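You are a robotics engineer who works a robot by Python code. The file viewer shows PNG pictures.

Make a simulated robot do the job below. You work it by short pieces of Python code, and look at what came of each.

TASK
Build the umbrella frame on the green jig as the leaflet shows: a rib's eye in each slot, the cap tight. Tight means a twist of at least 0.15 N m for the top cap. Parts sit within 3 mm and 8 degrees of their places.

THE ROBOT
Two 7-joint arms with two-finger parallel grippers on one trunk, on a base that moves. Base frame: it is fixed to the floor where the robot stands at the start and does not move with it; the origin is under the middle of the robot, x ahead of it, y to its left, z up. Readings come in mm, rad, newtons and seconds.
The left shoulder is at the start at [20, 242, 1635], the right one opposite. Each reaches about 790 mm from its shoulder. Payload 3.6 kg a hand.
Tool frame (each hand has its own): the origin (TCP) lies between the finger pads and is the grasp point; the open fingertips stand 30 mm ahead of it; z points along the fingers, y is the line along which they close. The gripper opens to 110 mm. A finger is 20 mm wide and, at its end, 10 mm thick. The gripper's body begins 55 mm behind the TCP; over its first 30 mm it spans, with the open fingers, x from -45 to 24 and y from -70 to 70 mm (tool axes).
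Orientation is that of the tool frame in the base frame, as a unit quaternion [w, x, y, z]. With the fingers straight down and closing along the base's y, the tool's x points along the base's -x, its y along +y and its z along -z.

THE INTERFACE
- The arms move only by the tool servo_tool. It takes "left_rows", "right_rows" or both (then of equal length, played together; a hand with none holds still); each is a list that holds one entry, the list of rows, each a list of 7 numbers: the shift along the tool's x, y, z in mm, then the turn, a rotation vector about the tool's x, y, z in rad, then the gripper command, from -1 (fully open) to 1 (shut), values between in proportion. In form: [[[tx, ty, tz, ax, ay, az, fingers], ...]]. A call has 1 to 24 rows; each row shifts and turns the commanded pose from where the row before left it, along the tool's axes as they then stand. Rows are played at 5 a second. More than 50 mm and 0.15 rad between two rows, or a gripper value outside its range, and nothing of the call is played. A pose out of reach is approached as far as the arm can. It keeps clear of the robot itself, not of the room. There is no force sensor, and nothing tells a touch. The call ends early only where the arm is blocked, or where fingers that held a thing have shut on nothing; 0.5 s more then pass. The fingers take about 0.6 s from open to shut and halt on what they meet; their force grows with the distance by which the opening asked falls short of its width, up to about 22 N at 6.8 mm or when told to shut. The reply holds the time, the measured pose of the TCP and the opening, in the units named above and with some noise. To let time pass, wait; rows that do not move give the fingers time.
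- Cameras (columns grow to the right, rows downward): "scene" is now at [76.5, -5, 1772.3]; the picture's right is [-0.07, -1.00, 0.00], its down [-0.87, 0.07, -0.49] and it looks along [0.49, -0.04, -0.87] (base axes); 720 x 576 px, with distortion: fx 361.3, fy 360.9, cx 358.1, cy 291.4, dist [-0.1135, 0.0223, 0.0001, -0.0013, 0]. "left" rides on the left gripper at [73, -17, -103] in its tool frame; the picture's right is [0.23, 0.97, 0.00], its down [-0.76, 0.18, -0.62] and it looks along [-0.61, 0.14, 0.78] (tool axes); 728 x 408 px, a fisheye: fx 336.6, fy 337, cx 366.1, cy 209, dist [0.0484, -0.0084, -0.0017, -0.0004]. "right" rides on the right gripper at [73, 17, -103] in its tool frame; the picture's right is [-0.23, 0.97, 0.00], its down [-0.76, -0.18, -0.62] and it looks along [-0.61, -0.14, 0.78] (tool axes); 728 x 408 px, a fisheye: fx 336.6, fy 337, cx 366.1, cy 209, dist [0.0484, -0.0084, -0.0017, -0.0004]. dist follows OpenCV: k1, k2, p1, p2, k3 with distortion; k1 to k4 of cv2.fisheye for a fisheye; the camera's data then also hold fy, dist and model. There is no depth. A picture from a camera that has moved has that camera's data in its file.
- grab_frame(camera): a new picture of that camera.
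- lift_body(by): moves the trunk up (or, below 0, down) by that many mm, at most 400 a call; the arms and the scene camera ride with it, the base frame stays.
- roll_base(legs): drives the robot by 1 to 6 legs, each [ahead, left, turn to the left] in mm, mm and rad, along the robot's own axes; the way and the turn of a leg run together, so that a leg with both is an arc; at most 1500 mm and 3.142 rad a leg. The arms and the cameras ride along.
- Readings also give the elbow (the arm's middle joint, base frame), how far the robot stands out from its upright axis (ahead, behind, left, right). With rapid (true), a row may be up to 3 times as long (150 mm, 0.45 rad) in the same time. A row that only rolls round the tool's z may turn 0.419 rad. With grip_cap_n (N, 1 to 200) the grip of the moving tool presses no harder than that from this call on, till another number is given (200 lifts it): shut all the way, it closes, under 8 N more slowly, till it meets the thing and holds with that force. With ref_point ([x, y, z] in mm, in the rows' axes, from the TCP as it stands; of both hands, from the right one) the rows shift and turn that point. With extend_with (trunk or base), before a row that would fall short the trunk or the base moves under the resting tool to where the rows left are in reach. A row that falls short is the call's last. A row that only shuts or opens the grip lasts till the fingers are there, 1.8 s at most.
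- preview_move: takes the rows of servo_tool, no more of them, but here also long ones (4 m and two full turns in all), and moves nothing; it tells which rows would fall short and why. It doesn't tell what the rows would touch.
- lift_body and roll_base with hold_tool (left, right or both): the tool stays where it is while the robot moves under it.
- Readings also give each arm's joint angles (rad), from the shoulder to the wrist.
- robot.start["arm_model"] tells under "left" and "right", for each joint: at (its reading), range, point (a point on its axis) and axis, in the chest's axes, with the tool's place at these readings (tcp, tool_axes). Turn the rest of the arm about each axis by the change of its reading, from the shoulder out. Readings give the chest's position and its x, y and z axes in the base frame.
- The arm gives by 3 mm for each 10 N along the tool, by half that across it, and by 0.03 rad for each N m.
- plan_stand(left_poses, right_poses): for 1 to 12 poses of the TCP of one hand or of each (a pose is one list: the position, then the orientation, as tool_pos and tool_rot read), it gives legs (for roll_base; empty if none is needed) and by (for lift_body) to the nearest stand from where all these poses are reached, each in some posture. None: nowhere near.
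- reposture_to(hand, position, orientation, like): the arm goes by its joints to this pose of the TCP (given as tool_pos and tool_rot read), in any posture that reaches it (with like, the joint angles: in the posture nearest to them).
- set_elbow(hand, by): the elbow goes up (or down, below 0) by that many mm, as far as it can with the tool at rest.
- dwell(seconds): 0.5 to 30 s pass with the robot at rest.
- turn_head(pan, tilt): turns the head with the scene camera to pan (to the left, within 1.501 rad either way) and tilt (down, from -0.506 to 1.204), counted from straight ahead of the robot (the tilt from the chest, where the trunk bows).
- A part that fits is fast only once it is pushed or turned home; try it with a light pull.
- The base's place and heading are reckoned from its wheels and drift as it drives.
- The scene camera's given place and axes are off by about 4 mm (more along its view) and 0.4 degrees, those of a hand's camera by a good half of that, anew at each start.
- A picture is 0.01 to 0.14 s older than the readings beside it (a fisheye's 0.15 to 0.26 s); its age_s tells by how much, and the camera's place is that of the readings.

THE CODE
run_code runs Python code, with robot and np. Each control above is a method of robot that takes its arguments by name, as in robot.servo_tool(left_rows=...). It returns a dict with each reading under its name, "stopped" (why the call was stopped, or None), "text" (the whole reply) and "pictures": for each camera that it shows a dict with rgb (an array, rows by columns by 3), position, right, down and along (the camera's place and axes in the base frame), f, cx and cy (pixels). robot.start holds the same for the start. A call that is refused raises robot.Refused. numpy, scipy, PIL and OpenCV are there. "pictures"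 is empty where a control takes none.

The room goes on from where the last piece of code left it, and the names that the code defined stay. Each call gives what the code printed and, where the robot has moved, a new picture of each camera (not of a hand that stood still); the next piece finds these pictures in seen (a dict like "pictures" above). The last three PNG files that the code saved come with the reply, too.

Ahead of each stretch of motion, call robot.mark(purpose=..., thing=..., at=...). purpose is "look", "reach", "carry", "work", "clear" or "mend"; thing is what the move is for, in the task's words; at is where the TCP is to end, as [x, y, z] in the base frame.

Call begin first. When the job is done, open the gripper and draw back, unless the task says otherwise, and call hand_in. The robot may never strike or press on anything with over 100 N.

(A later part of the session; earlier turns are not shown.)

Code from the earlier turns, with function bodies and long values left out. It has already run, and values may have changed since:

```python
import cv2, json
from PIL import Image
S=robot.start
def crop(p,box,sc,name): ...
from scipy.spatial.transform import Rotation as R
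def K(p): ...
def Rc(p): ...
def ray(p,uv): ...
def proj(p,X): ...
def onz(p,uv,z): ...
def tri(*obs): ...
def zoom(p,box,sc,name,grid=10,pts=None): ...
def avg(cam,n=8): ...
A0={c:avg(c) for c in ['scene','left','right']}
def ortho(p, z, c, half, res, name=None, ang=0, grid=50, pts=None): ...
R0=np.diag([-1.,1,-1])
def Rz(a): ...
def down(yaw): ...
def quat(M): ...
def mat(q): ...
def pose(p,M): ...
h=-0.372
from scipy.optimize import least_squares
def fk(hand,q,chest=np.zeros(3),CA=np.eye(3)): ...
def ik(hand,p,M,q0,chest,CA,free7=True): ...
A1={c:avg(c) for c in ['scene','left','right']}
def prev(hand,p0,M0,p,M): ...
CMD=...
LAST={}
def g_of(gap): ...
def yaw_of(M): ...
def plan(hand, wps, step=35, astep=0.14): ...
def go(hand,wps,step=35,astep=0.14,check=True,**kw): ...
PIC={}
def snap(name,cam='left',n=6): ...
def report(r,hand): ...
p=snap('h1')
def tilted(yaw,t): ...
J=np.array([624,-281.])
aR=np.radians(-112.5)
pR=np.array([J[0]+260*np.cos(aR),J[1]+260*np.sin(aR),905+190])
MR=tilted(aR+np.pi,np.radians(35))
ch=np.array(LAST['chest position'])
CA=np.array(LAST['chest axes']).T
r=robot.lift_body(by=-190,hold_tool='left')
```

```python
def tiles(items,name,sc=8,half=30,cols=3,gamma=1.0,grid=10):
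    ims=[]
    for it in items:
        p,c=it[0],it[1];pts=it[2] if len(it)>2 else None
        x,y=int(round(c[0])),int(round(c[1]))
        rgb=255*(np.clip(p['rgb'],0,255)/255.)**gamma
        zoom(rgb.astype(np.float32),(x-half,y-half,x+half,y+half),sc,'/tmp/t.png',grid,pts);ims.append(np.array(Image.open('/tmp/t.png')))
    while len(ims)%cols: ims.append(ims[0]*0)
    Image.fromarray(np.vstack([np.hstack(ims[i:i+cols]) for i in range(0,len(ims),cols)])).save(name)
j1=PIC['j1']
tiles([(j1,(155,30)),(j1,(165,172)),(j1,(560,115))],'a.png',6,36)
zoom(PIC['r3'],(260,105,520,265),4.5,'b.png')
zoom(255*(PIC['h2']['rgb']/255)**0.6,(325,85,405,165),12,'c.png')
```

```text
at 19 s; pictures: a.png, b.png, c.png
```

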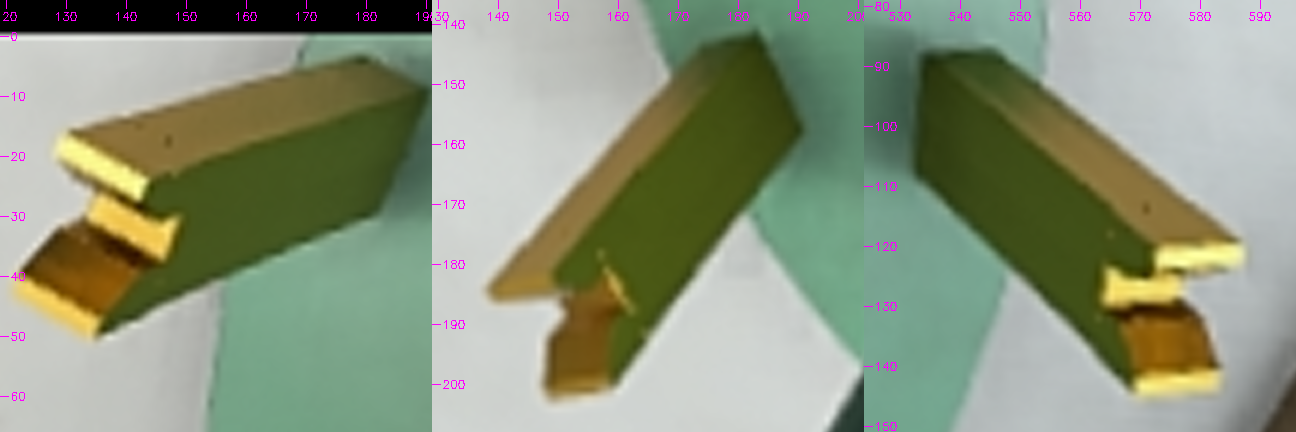

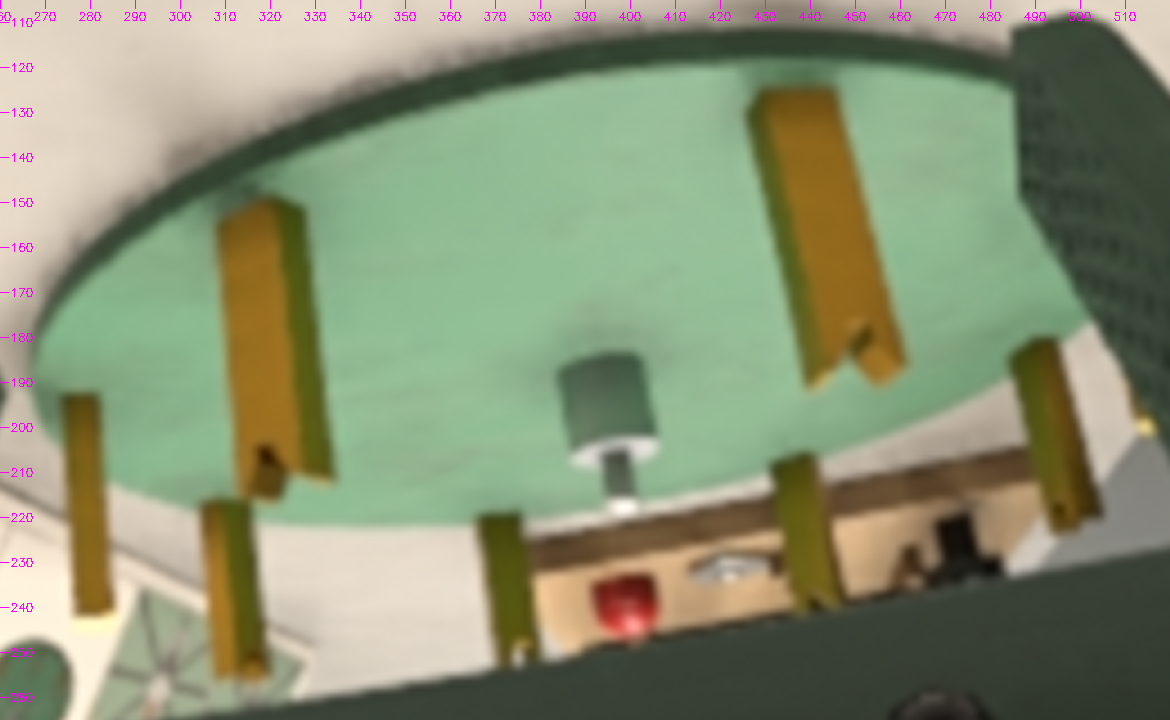

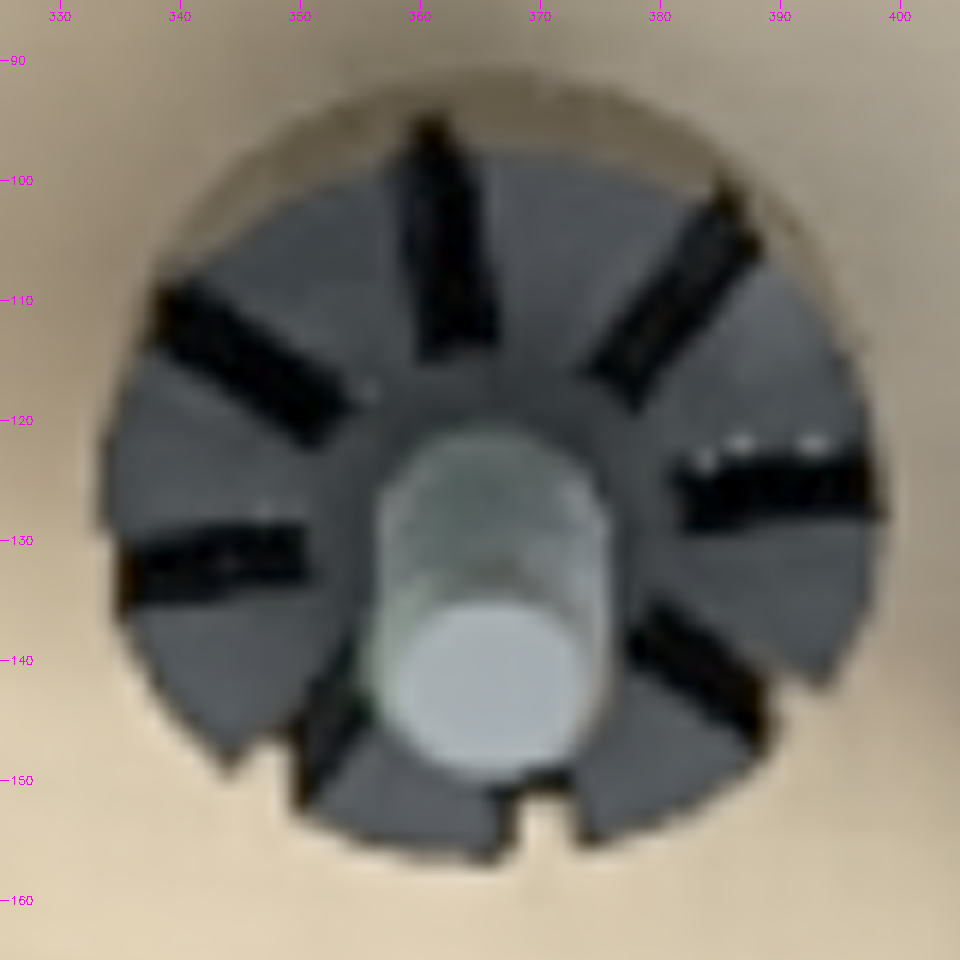

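```python
PIC['a1']=A1['left']
OBS={'j1':[((5,1,-1,0),(179.5,3.3)),((5,-1,-1,0),(190.3,9.5)),((5,-1,1,0),(182,29.5)),((5,1,-1,1),(130,15.8)),((5,-1,-1,1),(144,23.7)),((5,1,1,1),(121,42.3)),((5,-1,1,1),(134.7,50.5)),
((6,-1,-1,0),(183.2,141.3)),((6,-1,1,0),(190.8,157.7)),((6,1,-1,0),(173.7,143.8)),((6,1,-1,1),(138.2,184.3)),((6,1,1,1),(148,202.7)),((6,-1,1,1),(158.5,201.7)),
((2,-1,1,0),(533.3,88)),((2,1,1,0),(545.7,87.3)),((2,-1,-1,0),(532.5,107.8)),((2,1,1,1),(587.2,119.2)),((2,-1,1,1),(572.5,120.2)),((2,1,-1,1),(583.3,143.8)),((2,-1,-1,1),(569,145)),
('pintop',(348,145.0)),('stud',(716.5,99.7)),('washer',(621.8,172.7))],
'h2':[((3,1,1,0),(100.5,45.5)),((3,1,-1,0),(116,54.3)),((3,-1,-1,0),(113.8,66.8)),((3,1,1,1),(43.5,72.8)),((3,-1,1,1),(42.3,88.5)),((3,1,-1,1),(61.3,83)),((3,-1,-1,1),(59.8,97.8)),
((2,1,1,0),(200.3,150.5)),((2,-1,1,0),(190,153)),((2,1,-1,0),(208.3,167.5)),((2,-1,1,1),(154.5,198.5)),((2,-1,-1,1),(165.3,218.3)),((2,1,-1,1),(177.3,217.3)),('stud',(366,142.3)),('pintop',(60.6,215.5))],
'a1':[((4,1,1,0),(439.4,37.1)),((4,1,-1,0),(458,32.3)),((4,1,1,1),(454.6,50.6)),((4,-1,1,1),(458.9,64.9)),((4,1,-1,1),(477.4,44.6)),((4,-1,-1,1),(480.3,58.9)),
((3,1,1,0),(556.3,48.6)),((3,-1,1,0),(550.3,56)),((3,1,-1,1),(602.3,76.6)),((3,-1,-1,1),(595.1,86.6)),
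((2,-1,1,0),(592.9,131.7)),((2,1,1,0),(599.1,129.7)),((2,-1,-1,0),(592,144.3)),((2,1,1,1),(630.3,157.4)),((2,1,-1,1),(629.1,170.9)),((2,-1,-1,1),(621.7,172.9)),
((1,-1,1,0),(566,207.7)),((1,-1,-1,0),(557.7,216.3)),((1,1,1,1),(590.6,242.3)),((1,1,-1,1),(582,250.9)),
((5,1,-1,0),(356.6,106.3)),((5,-1,-1,0),(365.4,109.4)),((5,1,1,1),(345.7,150.3)),((5,-1,1,1),(357.4,154.6)),
((6,1,-1,0),(347.7,201.4)),((6,-1,-1,0),(356,199.4)),((6,1,-1,1),(345.4,239.1)),((6,1,1,1),(351.1,248.9)),((6,-1,1,1),(361.1,246.9)),('stud',(715,119.5)),('washer',(655.3,173.5))],
's3':[((4,1,-1,0),(365.4,403.2)),((4,1,1,0),(374.8,403.6)),((0,-1,1,0),(368.9,284.8)),((0,-1,-1,0),(376.2,285.2)),((2,1,1,0),(298.6,335.3)),((2,-1,1,0),(304.2,335.5)),((2,1,-1,1),(296.3,312.1)),((2,-1,-1,1),(301.5,312.1)),
((6,-1,-1,0),(438.9,339.9)),((6,1,-1,0),(444.3,340.2)),((6,-1,1,1),(443.5,316.5)),((6,1,1,1),(448.8,316.7)),((3,1,1,0),(317.4,381.8)),((5,1,-1,0),(423.8,385.6)),((1,-1,1,0),(325.8,298.5)),((7,-1,-1,0),(418.9,301.5)),('pintop',(372.3,322.6))],
'r3':[((5,1,1,0),(430,124.6)),((5,1,-1,0),(445.8,124.1)),((5,1,1,1),(440.4,190.1)),((5,1,-1,1),(461.8,186.3)),((6,1,1,0),(308.2,154.3)),((6,1,-1,0),(320,148.6)),((6,-1,-1,0),(327.6,151.2)),((6,1,1,1),(313.6,215.4)),((6,-1,-1,1),(334.9,212.1)),('pintop',(398.5,218.5))]}
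def jigpt(jp,c):
    k,sr,st,lv=c;a=jp[2]+k*np.pi/4;rr=jp[3]+sr*jp[4];t=st*(jp[8] if lv else jp[5])
    return np.array([jp[0]+rr*np.cos(a)-t*np.sin(a),jp[1]+rr*np.sin(a)+t*np.cos(a),jp[7] if lv else jp[6]])
def corr(p,d):
    q=dict(p);M=Rc(p);q['position']=p['position']+M@d[:3];M=M@R.from_rotvec(np.array(d[3:6])/1000).as_matrix()
    q['right'],q['down'],q['along']=M.T;return q
def camof(n): return 'scene' if n[0]=='s' else 'right' if n[0]=='r' else 'left'
def BA(OBS,free,jp0):
    names=list(OBS);fn=list(free);cams=['left','right','scene']
    def un(x):
        jp=x[:9];F={n:x[9+3*i:12+3*i] for i,n in enumerate(fn)};o=9+3*len(fn)
        mt={c:x[o+6*i:o+6*i+6] for i,c in enumerate(cams)};o+=18
        return jp,F,mt,{n:x[o+6*i:o+6*i+6] for i,n in enumerate(names)}
    def f(x,show=False):
        jp,F,mt,D=un(x);res=[]
        for n in names:
            q=corr(PIC[n],mt[camof(n)]+D[n])
            X=[F[c] if isinstance(c,str) else jigpt(jp,c) for c,_ in OBS[n]]
            e=proj(q,X)-np.array([u for _,u in OBS[n]])
            if show: print(n,'rms',e.std().round(2),'max',np.abs(e).max().round(2),D[n])
            res+=[e.ravel()/0.35,D[n]/np.array([.8,.8,.8,2.5,2.5,2.5])]
        for c in cams: res.append(mt[c]/(np.array([2,2,2,4,4,4])*(2 if c=='scene' else 1)))
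        return np.concatenate(res)
    x0=np.r_[jp0,np.concatenate([free[n] for n in fn]),np.zeros(18+6*len(names))]
    s=least_squares(f,x0,loss='soft_l1',f_scale=2);f(s.x,True)
    return un(s.x)
jp,F,mt,D=BA(OBS,{'pintop':[624,-281,845],'stud':[604,-13,860],'washer':[691,-55,819]},[624,-281,0,137,5,7,805,855,7])
print(jp,np.degrees(jp[2]),F,mt)
tiles([(A1['left'],(238,135)),(PIC['j1'],(275,140)),(PIC['h2'],(290,142)),(A1['left'],(482,185)),(PIC['j1'],(448,178)),(PIC['h2'],(436,174))],'a.png',8,26,3,0.6)
```

```text
j1 rms 0.35 max 0.7 [-0.1   0.67 -0.24  3.31  0.8   0.54]
h2 rms 0.43 max 1.56 [ 0.07 -1.06  0.28 -0.41 -0.49 -0.4 ]
a1 rms 0.48 max 1.13 [ 0.21  0.13 -0.09 -2.75 -0.66  0.25]
s3 rms 0.22 max 0.5 [ 0.07 -0.05  0.16 -0.54  0.09 -0.04]
r3 rms 0.99 max 3.31 [ 0.01  0.07 -0.17 -1.2  -0.36  0.33]
[ 626.51 -279.35    0.01  136.99    4.9     7.66  808.11  864.78    7.95] 0.5710119448186999 {'pintop': array([ 627.02, -279.62,  847.76]), 'stud': array([605.06, -12.75, 861.24]), 'washer': array([691.15, -55.45, 820.85])} {'left': array([ 1.17, -0.84, -0.38, -0.15, -0.92,  1.  ]), 'right': array([ 0.08,  0.47, -1.1 , -3.21, -0.92,  0.85]), 'scene': array([ 1.76, -1.37,  4.68, -5.82,  0.97, -0.38])}
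at 19 s; pictures: t.png, a.png
```

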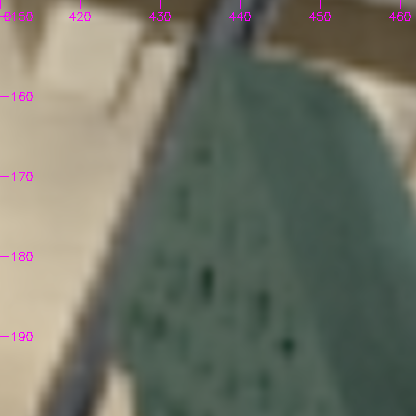

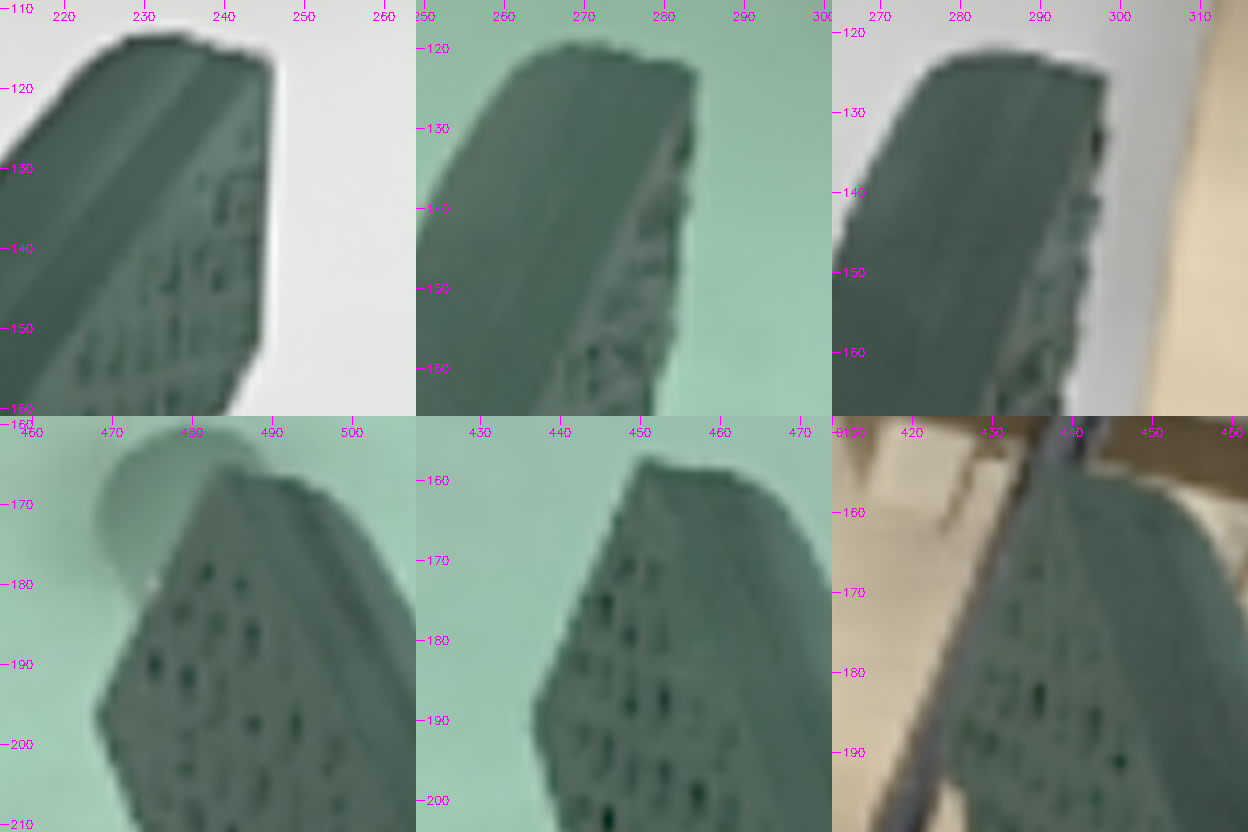

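```python
def zoomarr(rgb,box,sc,grid=10,pts=None):
    x0,y0,x1,y1=box
    M=np.array([[sc,0,-x0*sc],[0,sc,-y0*sc]],float)
    im=cv2.warpAffine(np.ascontiguousarray(rgb),M,(int((x1-x0)*sc),int((y1-y0)*sc)),flags=cv2.INTER_CUBIC)
    im=np.clip(im,0,255).astype(np.uint8)
    if grid:
        for x in range(int(np.ceil(x0/grid))*grid,x1,grid):
            cv2.line(im,(int((x-x0)*sc),0),(int((x-x0)*sc),8),(255,0,255),1); cv2.putText(im,str(x),(int((x-x0)*sc)-12,20),0,0.38,(255,0,255),1)
        for y in range(int(np.ceil(y0/grid))*grid,y1,grid):
            cv2.line(im,(0,int((y-y0)*sc)),(8,int((y-y0)*sc)),(255,0,255),1); cv2.putText(im,str(y),(10,int((y-y0)*sc)+4),0,0.38,(255,0,255),1)
    if pts is not None:
        for u in np.array(pts).reshape(-1,2):
            cv2.circle(im,(int(round((u[0]-x0)*sc)),int(round((u[1]-y0)*sc))),1,(0,255,255),-1)
    return im
def tiles(items,name,sc=8,half=30,cols=3,gamma=1.0,grid=10):
    ims=[]
    for it in items:
        p,c=it[0],it[1];pts=it[2] if len(it)>2 else None
        x,y=int(round(c[0])),int(round(c[1]))
        rgb=255*(np.clip(p['rgb'],0,255)/255.)**gamma
        ims.append(zoomarr(rgb.astype(np.float32),(x-half,y-half,x+half,y+half),sc,grid,pts))
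    while len(ims)%cols: ims.append(ims[0]*0)
    Image.fromarray(np.vstack([np.hstack(ims[i:i+cols]) for i in range(0,len(ims),cols)])).save(name)
PIC['a1']['tp']=np.array([492.2,-355.9,991.6]);PIC['a1']['tM']=mat([-0.001,0.281,0.96,0.0])
PIC['a0']=A0['left'];PIC['a0']['tp']=np.array(S['left_tool_pos']);PIC['a0']['tM']=mat(S['left_tool_rot'])
Ms=[PIC[n]['tM'].T@Rc(PIC[n]) for n in ['a0','a1','j1','h0','h2']]
Mn=R.from_matrix(Ms).mean().as_matrix();print(Mn.T*100)
for n,M in zip(['a0','a1','j1','h0','h2'],Ms): print(n,PIC[n]['tM'].T@(PIC[n]['position']-PIC[n]['tp']),R.from_matrix(Mn.T@M).as_rotvec()*1000, 'world off',PIC[n]['position']-PIC[n]['tp']-PIC[n]['tM']@[73,-17,-103])
TC0={k:PIC['h2'][k] for k in ['f','fy','cx','cy','dist','model']};TC0['position']=np.array([73,-17,-103.]);TC0['right'],TC0['down'],TC0['along']=Mn.T
FO=[(110.1,-1,1,(246.2,116.3)),(110.1,-1,-1,(244.6,152.5)),(110.1,1,1,(483.5,165)),(110.1,1,-1,(467.6,196.5)),(75.3,-1,1,(284.5,122.7)),(75.3,1,1,(450.3,157)),(75.3,1,-1,(436.2,190)),(62.1,-1,1,(298.6,125.3)),(62.1,1,1,(437.5,153.8))]
def ff(x):
    q=corr(TC0,x[:6])
    return np.r_[(proj(q,[[sx*x[6],sy*(g/2+x[7]),30] for g,sy,sx,_ in FO])-[u for *_,u in FO]).ravel()/0.3,x[:6]/[2,2,2,4,4,4],x[7]/0.5]
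s=least_squares(ff,[0,0,0,0,0,0,10,0]);print(s.x,s.fun);TC=corr(TC0,s.x[:6]);print(TC['position'])
def cp(n): return corr(PIC[n],mt[camof(n)]+D.get(n,np.zeros(6)))
def circ(c,r,z,n=48): 
    a=np.arange(n)*2*np.pi/n;return np.c_[c[0]+r*np.cos(a),c[1]+r*np.sin(a),np.full(n,z)]
# slot inner / outer ends in h2
inn=[(363.2,114.5),(376,117.7),(381.3,126.6),(378.7,137.3),(350.6,131),(353,120.7)]
out=[(361.2,98.2),(386,104),(398.3,125.4),(390.5,145),(370,156.3),(346.7,151),(334.3,133.3),(339.3,111.3)]
for z in [840,843,846]:
    o=onz(cp('h2'),out,z);i=onz(cp('h2'),inn,z);c=o.mean(0)
    print(z,c,np.linalg.norm(o-c,axis=1),np.degrees(np.arctan2(*(o-c)[:,1::-1].T)),np.linalg.norm(i-c,axis=1))
pc=[(343.7,125.5),(357,127.8)]
for z in [830,833,836]:
    o=onz(cp('j1'),pc,z);print(z,o,np.linalg.norm(o[1]-o[0]),np.degrees(np.arctan2(*(o[1]-o[0])[1::-1]))-90,onz(cp('j1'),(349.2,132.4),z))
```

```text
[[ 22.7   97.39   0.11]
 [-76.18  17.83 -62.28]
 [-60.68  14.05  78.24]]
a0 [  72.24  -19.36 -102.06] [-2.   -1.76  0.86] world off [ 0.76 -2.35 -0.95]
a1 [  73.53  -17.56 -102.05] [-0.99  1.01 -0.14] world off [-0.75 -0.19 -0.95]
j1 [  71.64  -17.74 -101.56] [2.42 0.87 1.4 ] world off [ 1.   -1.18 -1.44]
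h0 [  73.41  -16.66 -104.71] [-0.42 -1.63 -1.13] world off [-0.26  0.46  1.71]
h2 [  73.31  -17.61 -103.96] [ 0.99  1.52 -0.98] world off [-0.52 -0.46  0.96]
[ 0.7  -0.76 -1.66 -0.68 -0.64  0.39  9.54  0.63] [-0.28 -1.05 -0.07  1.74 -1.07  0.65  1.18 -0.29 -0.76 -0.7  -0.04  0.36
  0.87 -0.79  1.37 -0.49 -1.18  0.64  0.35 -0.38 -0.83 -0.17 -0.16  0.1
  1.27]
[  74.75  -16.68 -103.82]
840 [607.32 -13.21 840.  ] [18.22 18.36 18.27 17.63 18.11 18.15 18.02 17.88] [ 179.25  135.14   88.14   45.54   -0.56  -46.22  -89.42 -134.6 ] [8.66 8.71 8.76 9.15 8.66 8.57]
843 [605.94 -13.   843.  ] [17.9  18.04 17.96 17.32 17.79 17.83 17.71 17.57] [ 179.25  135.14   88.14   45.54   -0.56  -46.22  -89.42 -134.6 ] [8.51 8.56 8.61 8.99 8.51 8.42]
846 [604.56 -12.8  846.  ] [17.59 17.72 17.64 17.02 17.48 17.52 17.4  17.26] [ 179.25  135.14   88.14   45.54   -0.56  -46.22  -89.42 -134.6 ] [8.36 8.41 8.45 8.83 8.36 8.27]
830 [[ 621.78 -282.22  830.  ]
 [ 624.68 -274.14  830.  ]] 8.584497435220925 -19.707021833670737 [ 627.12 -279.61  830.  ]
833 [[ 620.48 -281.82  833.  ]
 [ 623.34 -273.86  833.  ]] 8.453890533396102 -19.707021833671263 [ 625.74 -279.24  833.  ]
836 [[ 619.18 -281.42  836.  ]
 [ 621.99 -273.58  836.  ]] 8.323283631571238 -19.707021833671092 [ 624.36 -278.88  836.  ]
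at 19 s; pictures: none, as the robot has not moved
```

```python
zoom(PIC['h2'],(400,90,660,300),4.6,'a.png')
print(tri((cp('h2'),(456,107.5)),(cp('j1'),(726,87.5)),(cp('a1'),(724.5,101))))
print('rivet',tri((cp('h2'),(408.2,223.3)),(cp('j1'),(678.8,171)),(cp('a1'),(696.2,164.8))))
print('tray corner',tri((cp('h2'),(331.5,25.5)),(cp('j1'),(674.5,10.5)),(cp('a1'),(683.5,58))))
ortho(cp('h2'),835,(620,0),(100,70),0.17,'b.png',h,10)
tiles([(PIC['h2'],(333,26)),(PIC['j1'],(670,20)),(PIC['a1'],(680,60))],'c.png',10,20)
```

```text
(array([605.01,  39.67, 832.32]), [array([-0.1,  1.4]), array([-0.1, -0.3]), array([ 0.1, -0.5])])
rivet (array([686.42,   5.45, 833.78]), [array([0., 0.]), array([ 0.1, -0.1]), array([-0.1,  0. ])])
tray corner (array([552.22, -24.74, 812.64]), [array([-0.1,  0.9]), array([0.4, 0.2]), array([-0.2, -0.6])])
at 19 s; pictures: a.png, b.png, c.png
```

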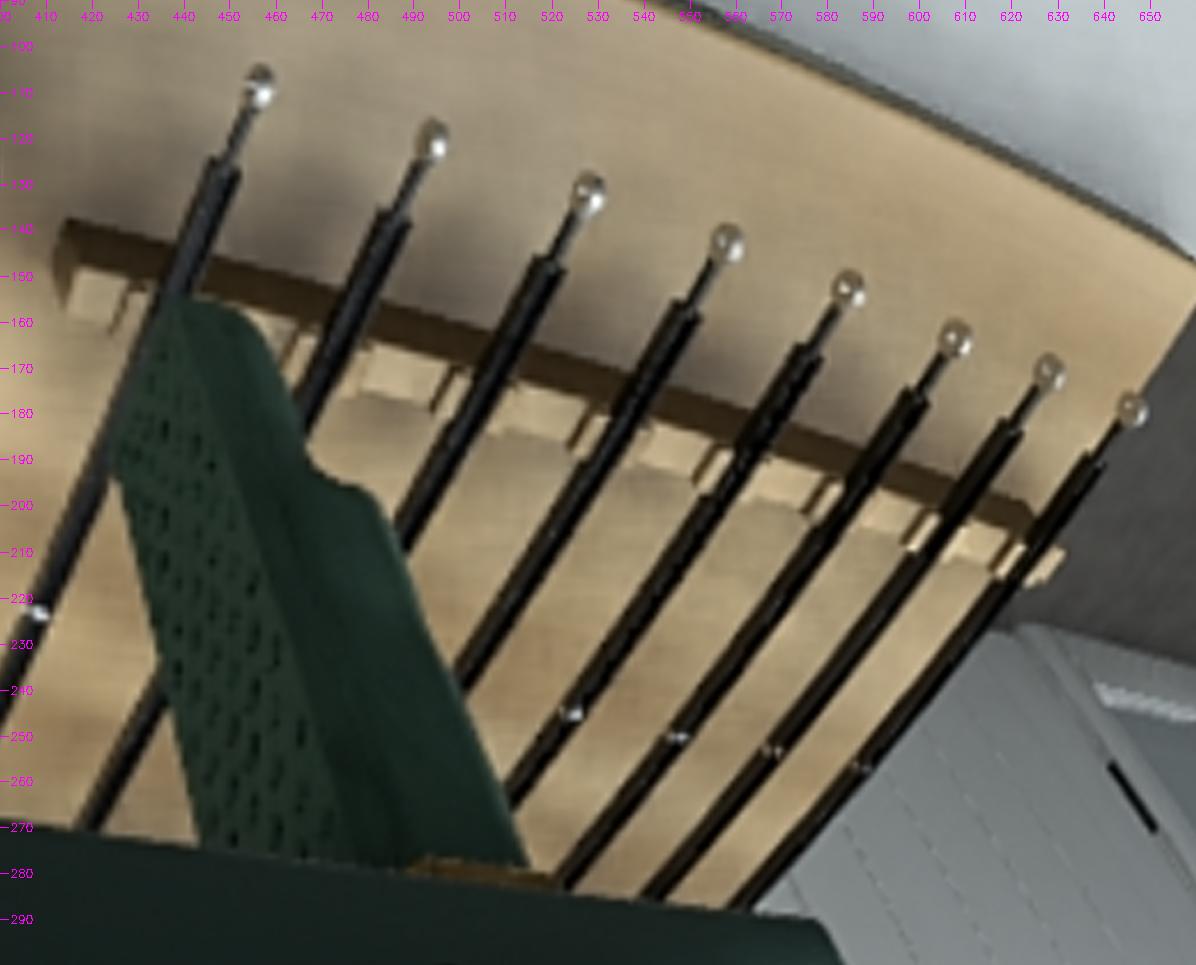

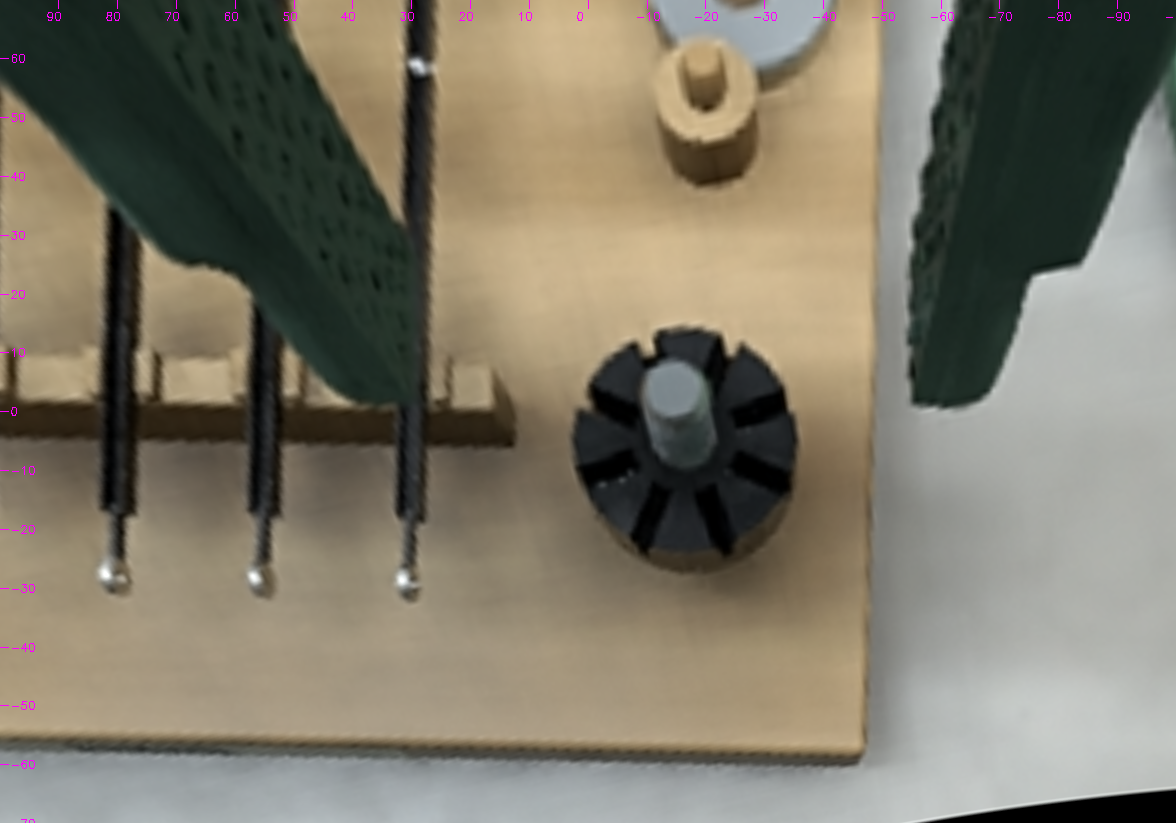

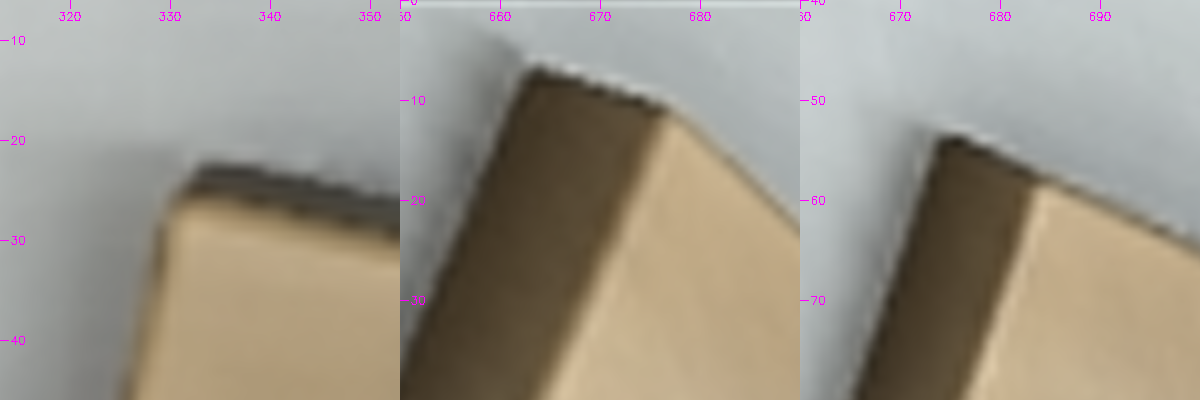

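```python
def rp(n):
    p=PIC[n];q=dict(p);q['position']=p['tp']+p['tM']@TC['position'];q['right'],q['down'],q['along']=(p['tM']@Rc(TC)).T;return q
def tcam(n):
    q=dict(TC);q['rgb']=PIC[n]['rgb'];return q
print(tri((rp('h2'),(366,142.3)),(rp('j1'),(716.5,99.7)),(rp('a1'),(715,119.5))))
robot.mark(purpose='reach',thing='hub of the umbrella frame',at=[605,-12.7,859])
r=go('left',[([605,-12.7,890],None,g_of(44),12),([605,-12.7,859],None,None,16)])
snap('h3')
zoom(255*(PIC['h3']['rgb']/255)**0.7,(290,110,450,260),7,'a.png',10,proj(TC,np.r_[circ([0,0],18,14.5),circ([0,0],4,-2.2,16)]))
```

```text
(array([604.05, -12.84, 863.07]), [array([-0.2, -2. ]), array([-0.3,  0.7]), array([0.3, 0.5])])
t 20.5 left pos [603.9 -13.2 859.3] err [-1.1 -0.5  0.3] rot err(mrad) [ 1.6  -2.34 -4.35] gap 43.7 q [-0.187, 0.688, 0.326, 1.934, 1.534, -2.215, 0.972] elbow [351.4, 125.5, 1010.8] chest [126.9, -263.0, 1248.7] stopped None
h3 cam in tool [  71.66  -17.71 -103.16] in cmd [  72.75  -18.51 -103.3 ]
at 20 s; pictures: scene, left, a.png
```

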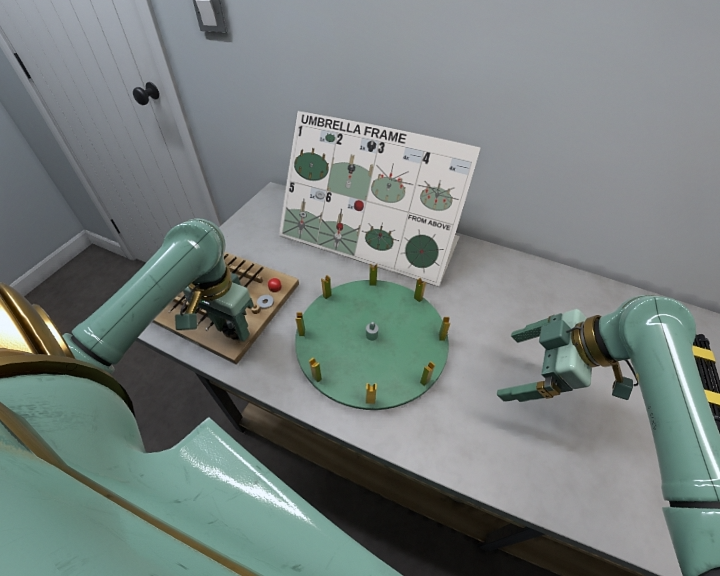

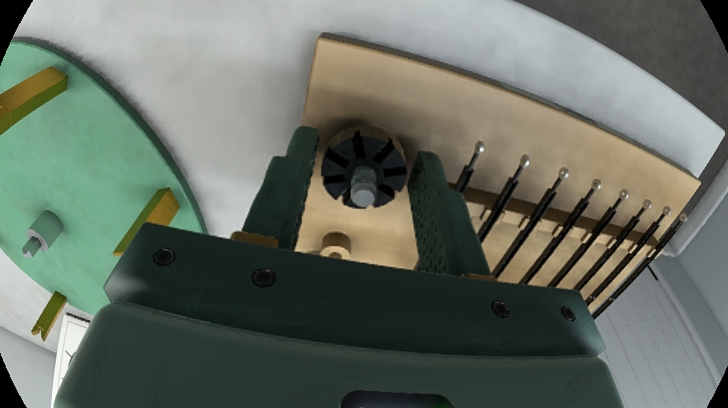

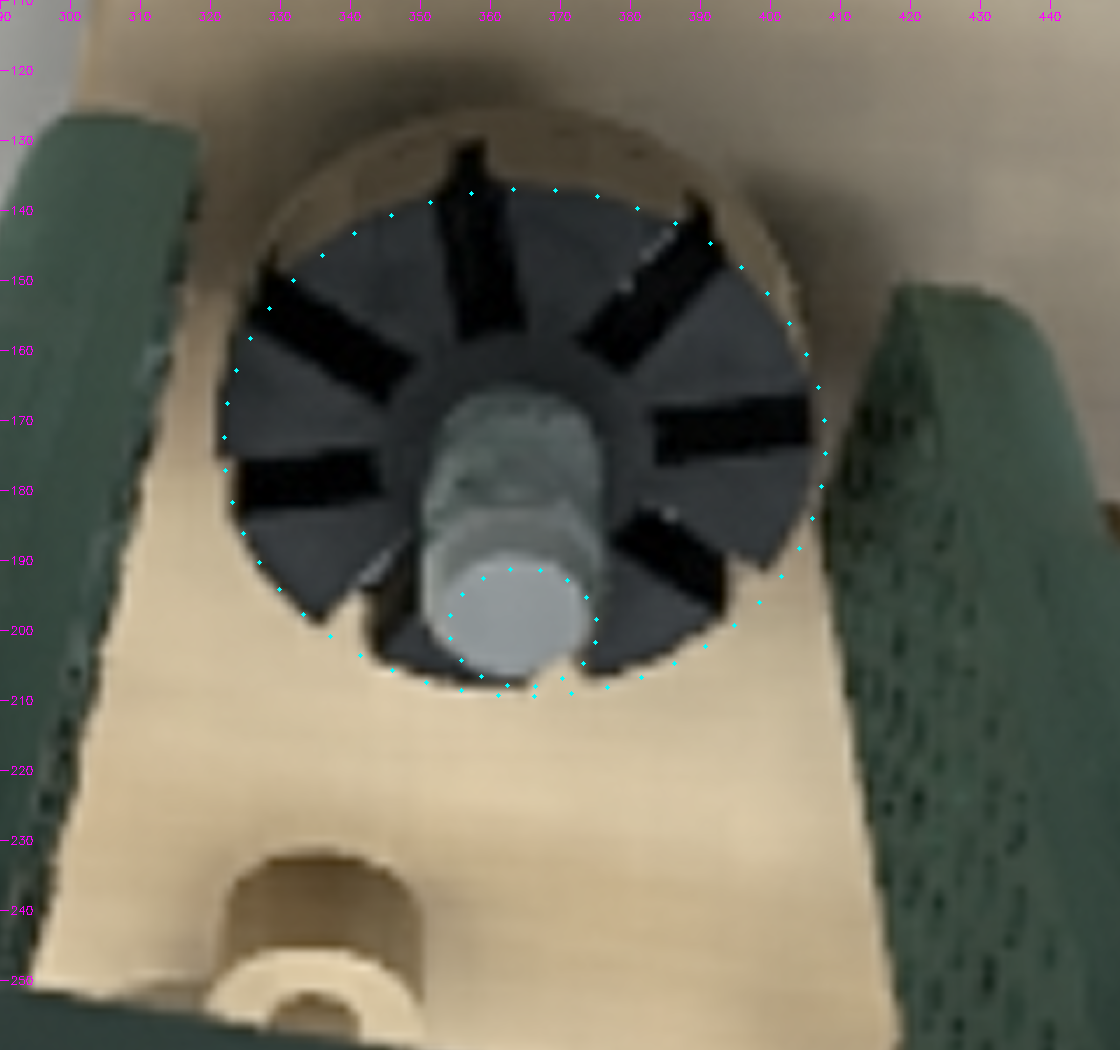

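```python
r=go('left',[(None,None,1.0)])
snap('h4')
robot.mark(purpose='carry',thing='hub onto the jig pin',at=[626.8,-279.5,878])
r=go('left',[([605,-12.7,890],None,None,16),([607,-40,925],None,None),([624,-245,927],None,None),([626.8,-279.5,912],None,None,20)])
snap('h5');snap('r5','right');snap('s5','scene')
zoom(255*(PIC['h5']['rgb']/255)**0.7,(290,80,450,230),7,'a.png',10,proj(TC,np.r_[circ([0,0],18,14.5),circ([0,0],4,-2.2,16)]))
zoom(PIC['r5'],(340,170,460,265),8,'b.png')
```

```text
t 21.4 left pos [604.5 -12.9 859.6] err [-0.5 -0.2  0.6] rot err(mrad) [ 1.97 -0.37 -4.35] gap 35.0 q [-0.182, 0.689, 0.325, 1.93, 1.534, -2.215, 0.972] elbow [349.6, 122.4, 1016.6] chest [127.1, -263.1, 1248.6] stopped None
h4 cam in tool [  71.88  -16.9  -103.81] in cmd [  72.31  -17.16 -104.4 ]
t 24.3 left pos [ 626.5 -279.   911.6] err [-0.3  0.5 -0.4] rot err(mrad) [ 1.97 -0.37 -4.35] gap 35.0 q [0.667, 0.574, -0.583, 1.726, 1.71, -2.409, 1.712] elbow [496.9, -28.8, 1033.7] chest [127.0, -263.2, 1249.3] stopped None
h5 cam in tool [  71.76  -18.03 -102.51] in cmd [  72.26  -17.57 -102.1 ]
r5 cam in tool [  73.92   16.31 -102.39] in cmd [  74.59   18.1  -102.04]
at 24 s; pictures: scene, left, a.png, b.png
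```

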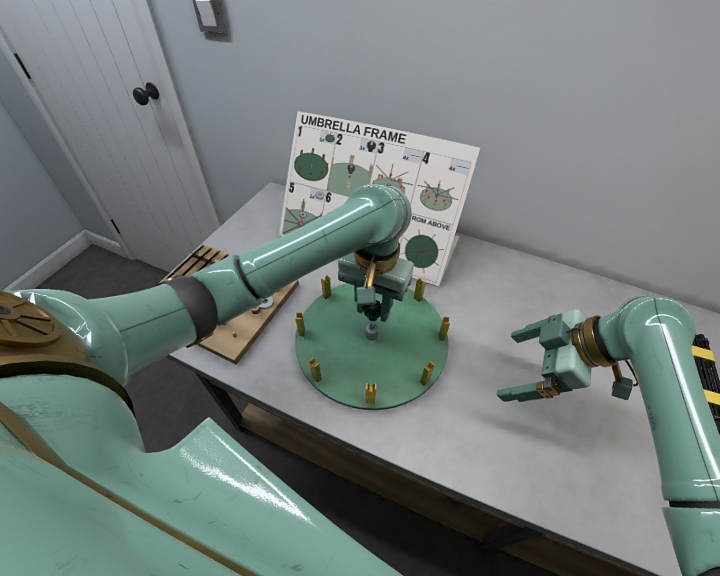

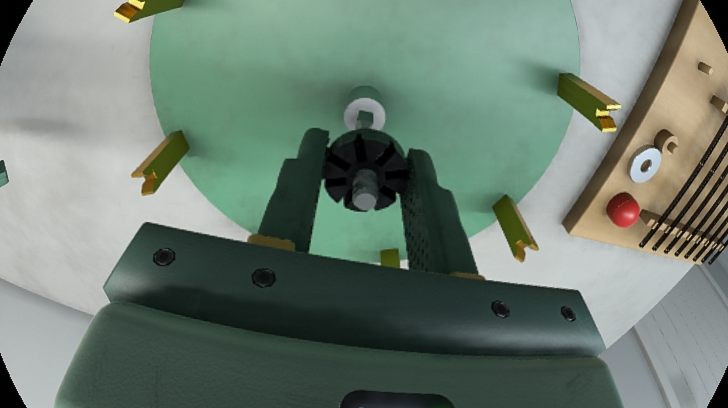

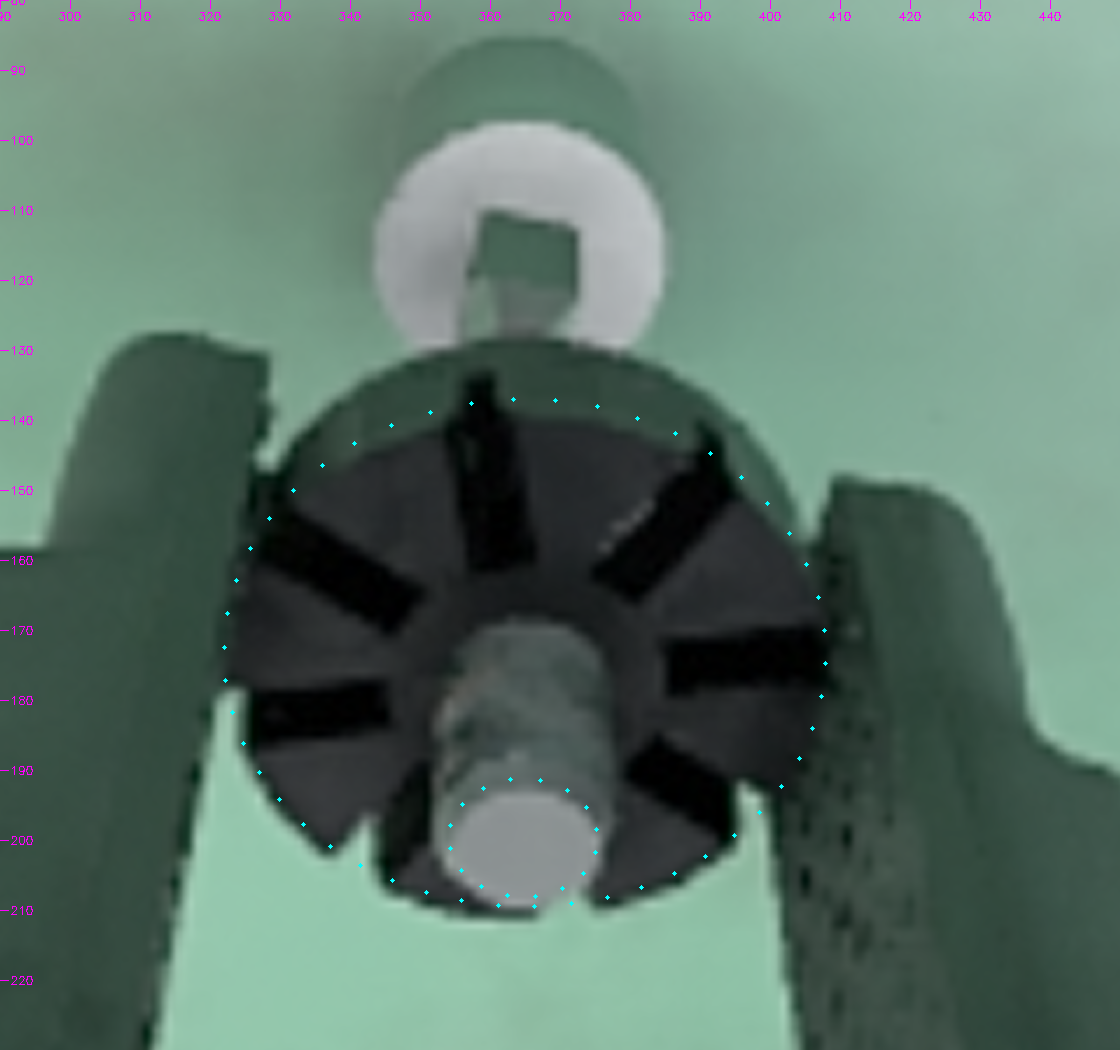

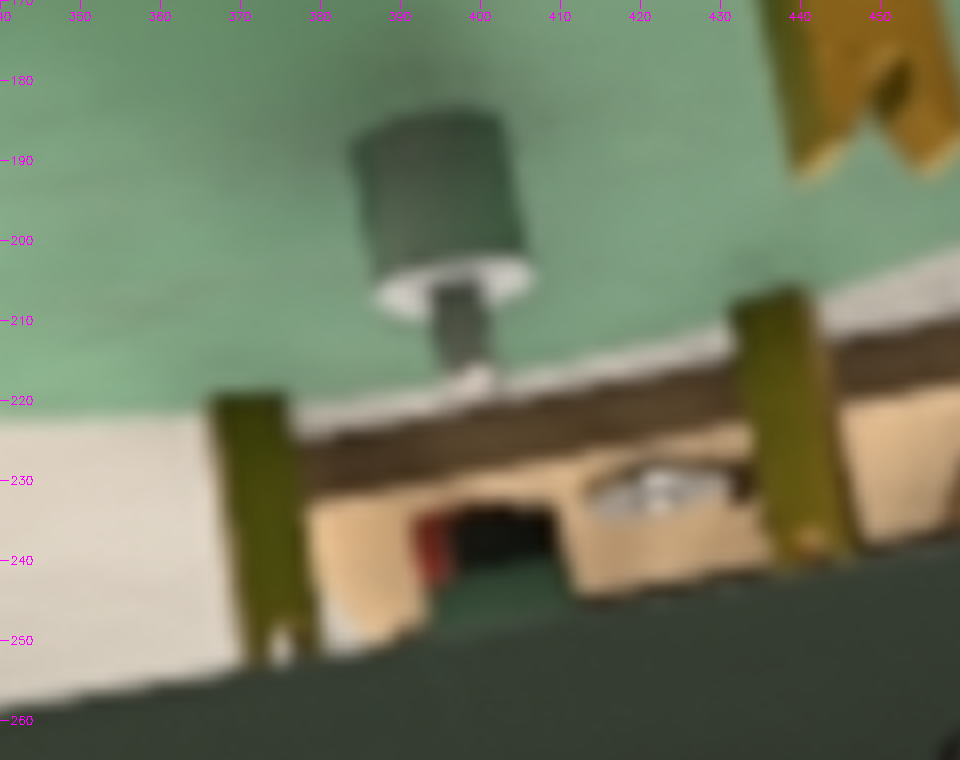

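```python
for z in [79,80.5,82]:
    o=onz(TC,[(358.7,109.8),(373,112.7)],z);e=onz(TC,[(343.3,117),(385.2,117.5),(364.3,97.2),(350,128.7),(379.5,128.7)],z)
    s=least_squares(lambda x:np.linalg.norm(e[:,:2]-x[:2],axis=1)-x[2],[0,0,12]);print(z,o,s.x,np.degrees(np.arctan2(o[1,0]-o[0,0],o[1,1]-o[0,1])))
out=[(358.5,140.5),(392.6,148),(408.3,173),(397.3,196),(370.7,210.3),(340.8,204),(323.7,182.6),(330.3,155.8)]
for z in [13,14.5,16]:
    o=onz(TC,out,z);c=o.mean(0);print(z,c,np.linalg.norm(o-c,axis=1),np.degrees(np.arctan2(*(o-c)[:,1::-1].T))%45,onz(TC,(364.7,201.2),z-16.7))
h5=PIC['h5']
def jpts(q,ks): return proj(q,[jigpt(jp,(k,a,b,c)) for k in ks for a in (-1,1) for b in (-1,1) for c in (0,1)])
tiles([(h5,(160,163),jpts(rp('h5'),[6])),(h5,(590,103),jpts(rp('h5'),[2])),(h5,(516,228),jpts(rp('h5'),[1]))],'a.png',6,36)
zoom(h5,(590,40,728,240),5,'b.png')
zoom(255*(PIC['s5']['rgb']/255)**0.7,(350,295,395,345),16,'c.png')
```

```text
79 [[ 2.64 -4.55 79.  ]
 [ 2.74  3.87 79.  ]] [-0.59 -0.44 11.96] 0.7043558507243765
80.5 [[ 2.05 -4.45 80.5 ]
 [ 2.15  4.04 80.5 ]] [-1.21 -0.3  12.06] 0.7043558507243715
82 [[ 1.46 -4.35 82.  ]
 [ 1.56  4.21 82.  ]] [-1.83 -0.17 12.15] 0.7043558507243661
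13 [ 0.2   0.11 13.  ] [17.25 17.5  17.88 16.79 17.61 17.59 17.65 17.3 ] [23.33 24.76 24.69 21.49 24.08 24.64 23.6  23.52] [ 0.48 -0.11 -3.7 ]
14.5 [-0.76  0.32 14.5 ] [17.47 17.72 18.11 17.01 17.84 17.82 17.88 17.53] [23.33 24.76 24.69 21.49 24.08 24.64 23.6  23.52] [-0.63  0.14 -2.2 ]
16 [-1.72  0.54 16.  ] [17.69 17.95 18.34 17.22 18.06 18.04 18.11 17.75] [23.33 24.76 24.69 21.49 24.08 24.64 23.6  23.52] [-1.75  0.39 -0.7 ]
at 24 s; pictures: a.png, b.png, c.png
```

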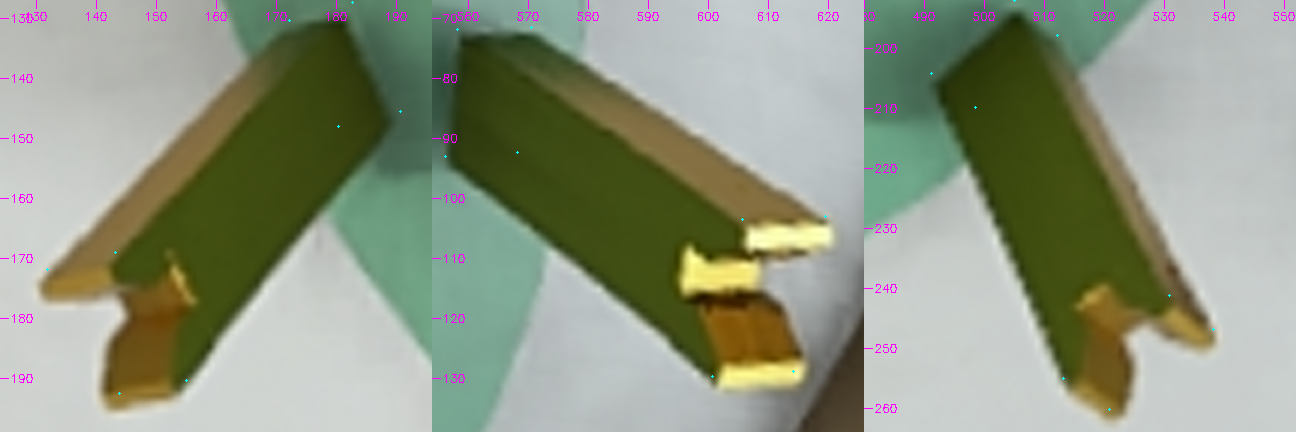

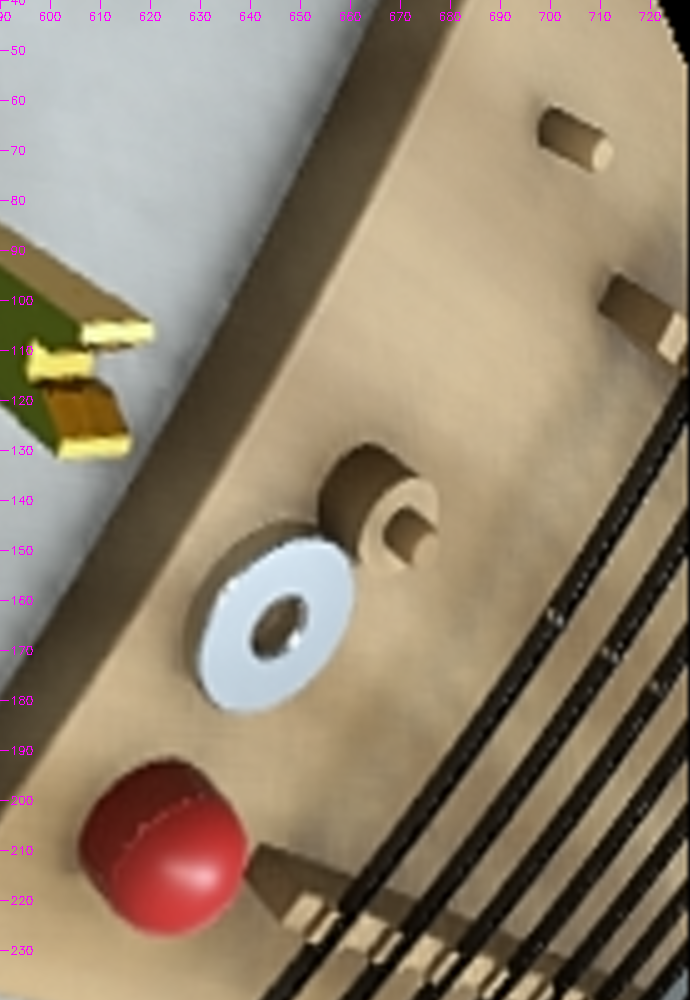

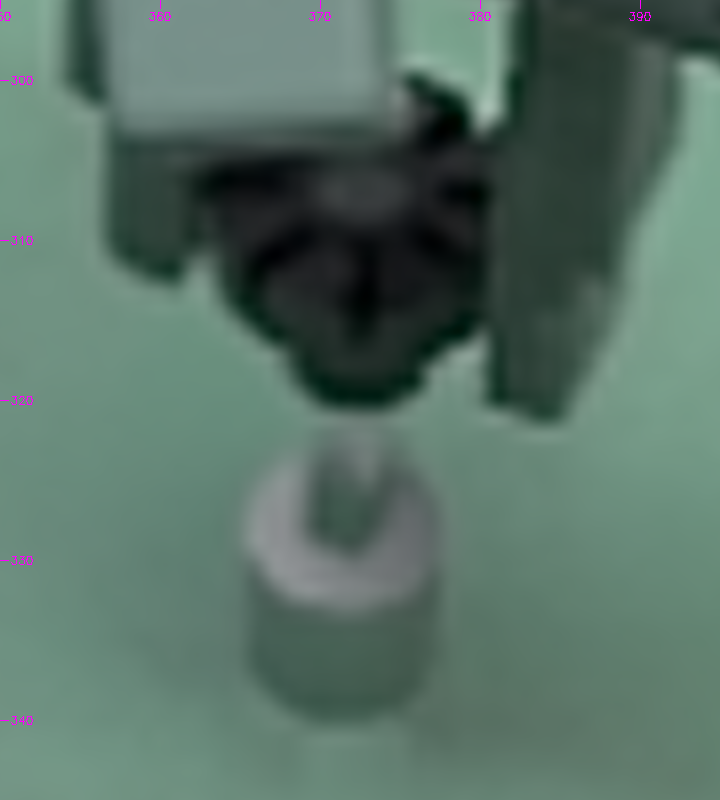

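```python
r=go('left',[([627.1,-280.1,897],('dyaw',0.016),None,15),([627.1,-280.1,886.5],None,None,4)])
snap('h6');snap('r6','right');snap('s6','scene')
zoom(255*(PIC['h6']['rgb']/255)**0.7,(290,80,450,230),5,'a.png',10,proj(TC,np.r_[circ([0,0],18,14.5),circ([0,0],4,-2.2,16)]))
zoom(PIC['r6'],(340,170,460,265),6,'b.png')
```

```text
t 25.8 left pos [ 627.8 -280.   884.6] err [ 0.7  0.1 -1.9] rot err(mrad) [ 3.03  5.55 -3.89] gap 35.0 q [0.623, 0.539, -0.565, 1.669, 1.59, -2.327, 1.62] elbow [488.8, -31.2, 1022.6] chest [127.2, -262.9, 1249.2] stopped None
h6 cam in tool [  72.68  -16.33 -103.06] in cmd [  71.47  -15.8  -101.6 ]
r6 cam in tool [  73.84   16.35 -102.34] in cmd [  74.45   18.12 -101.69]
at 26 s; pictures: scene, left, a.png, b.png
```

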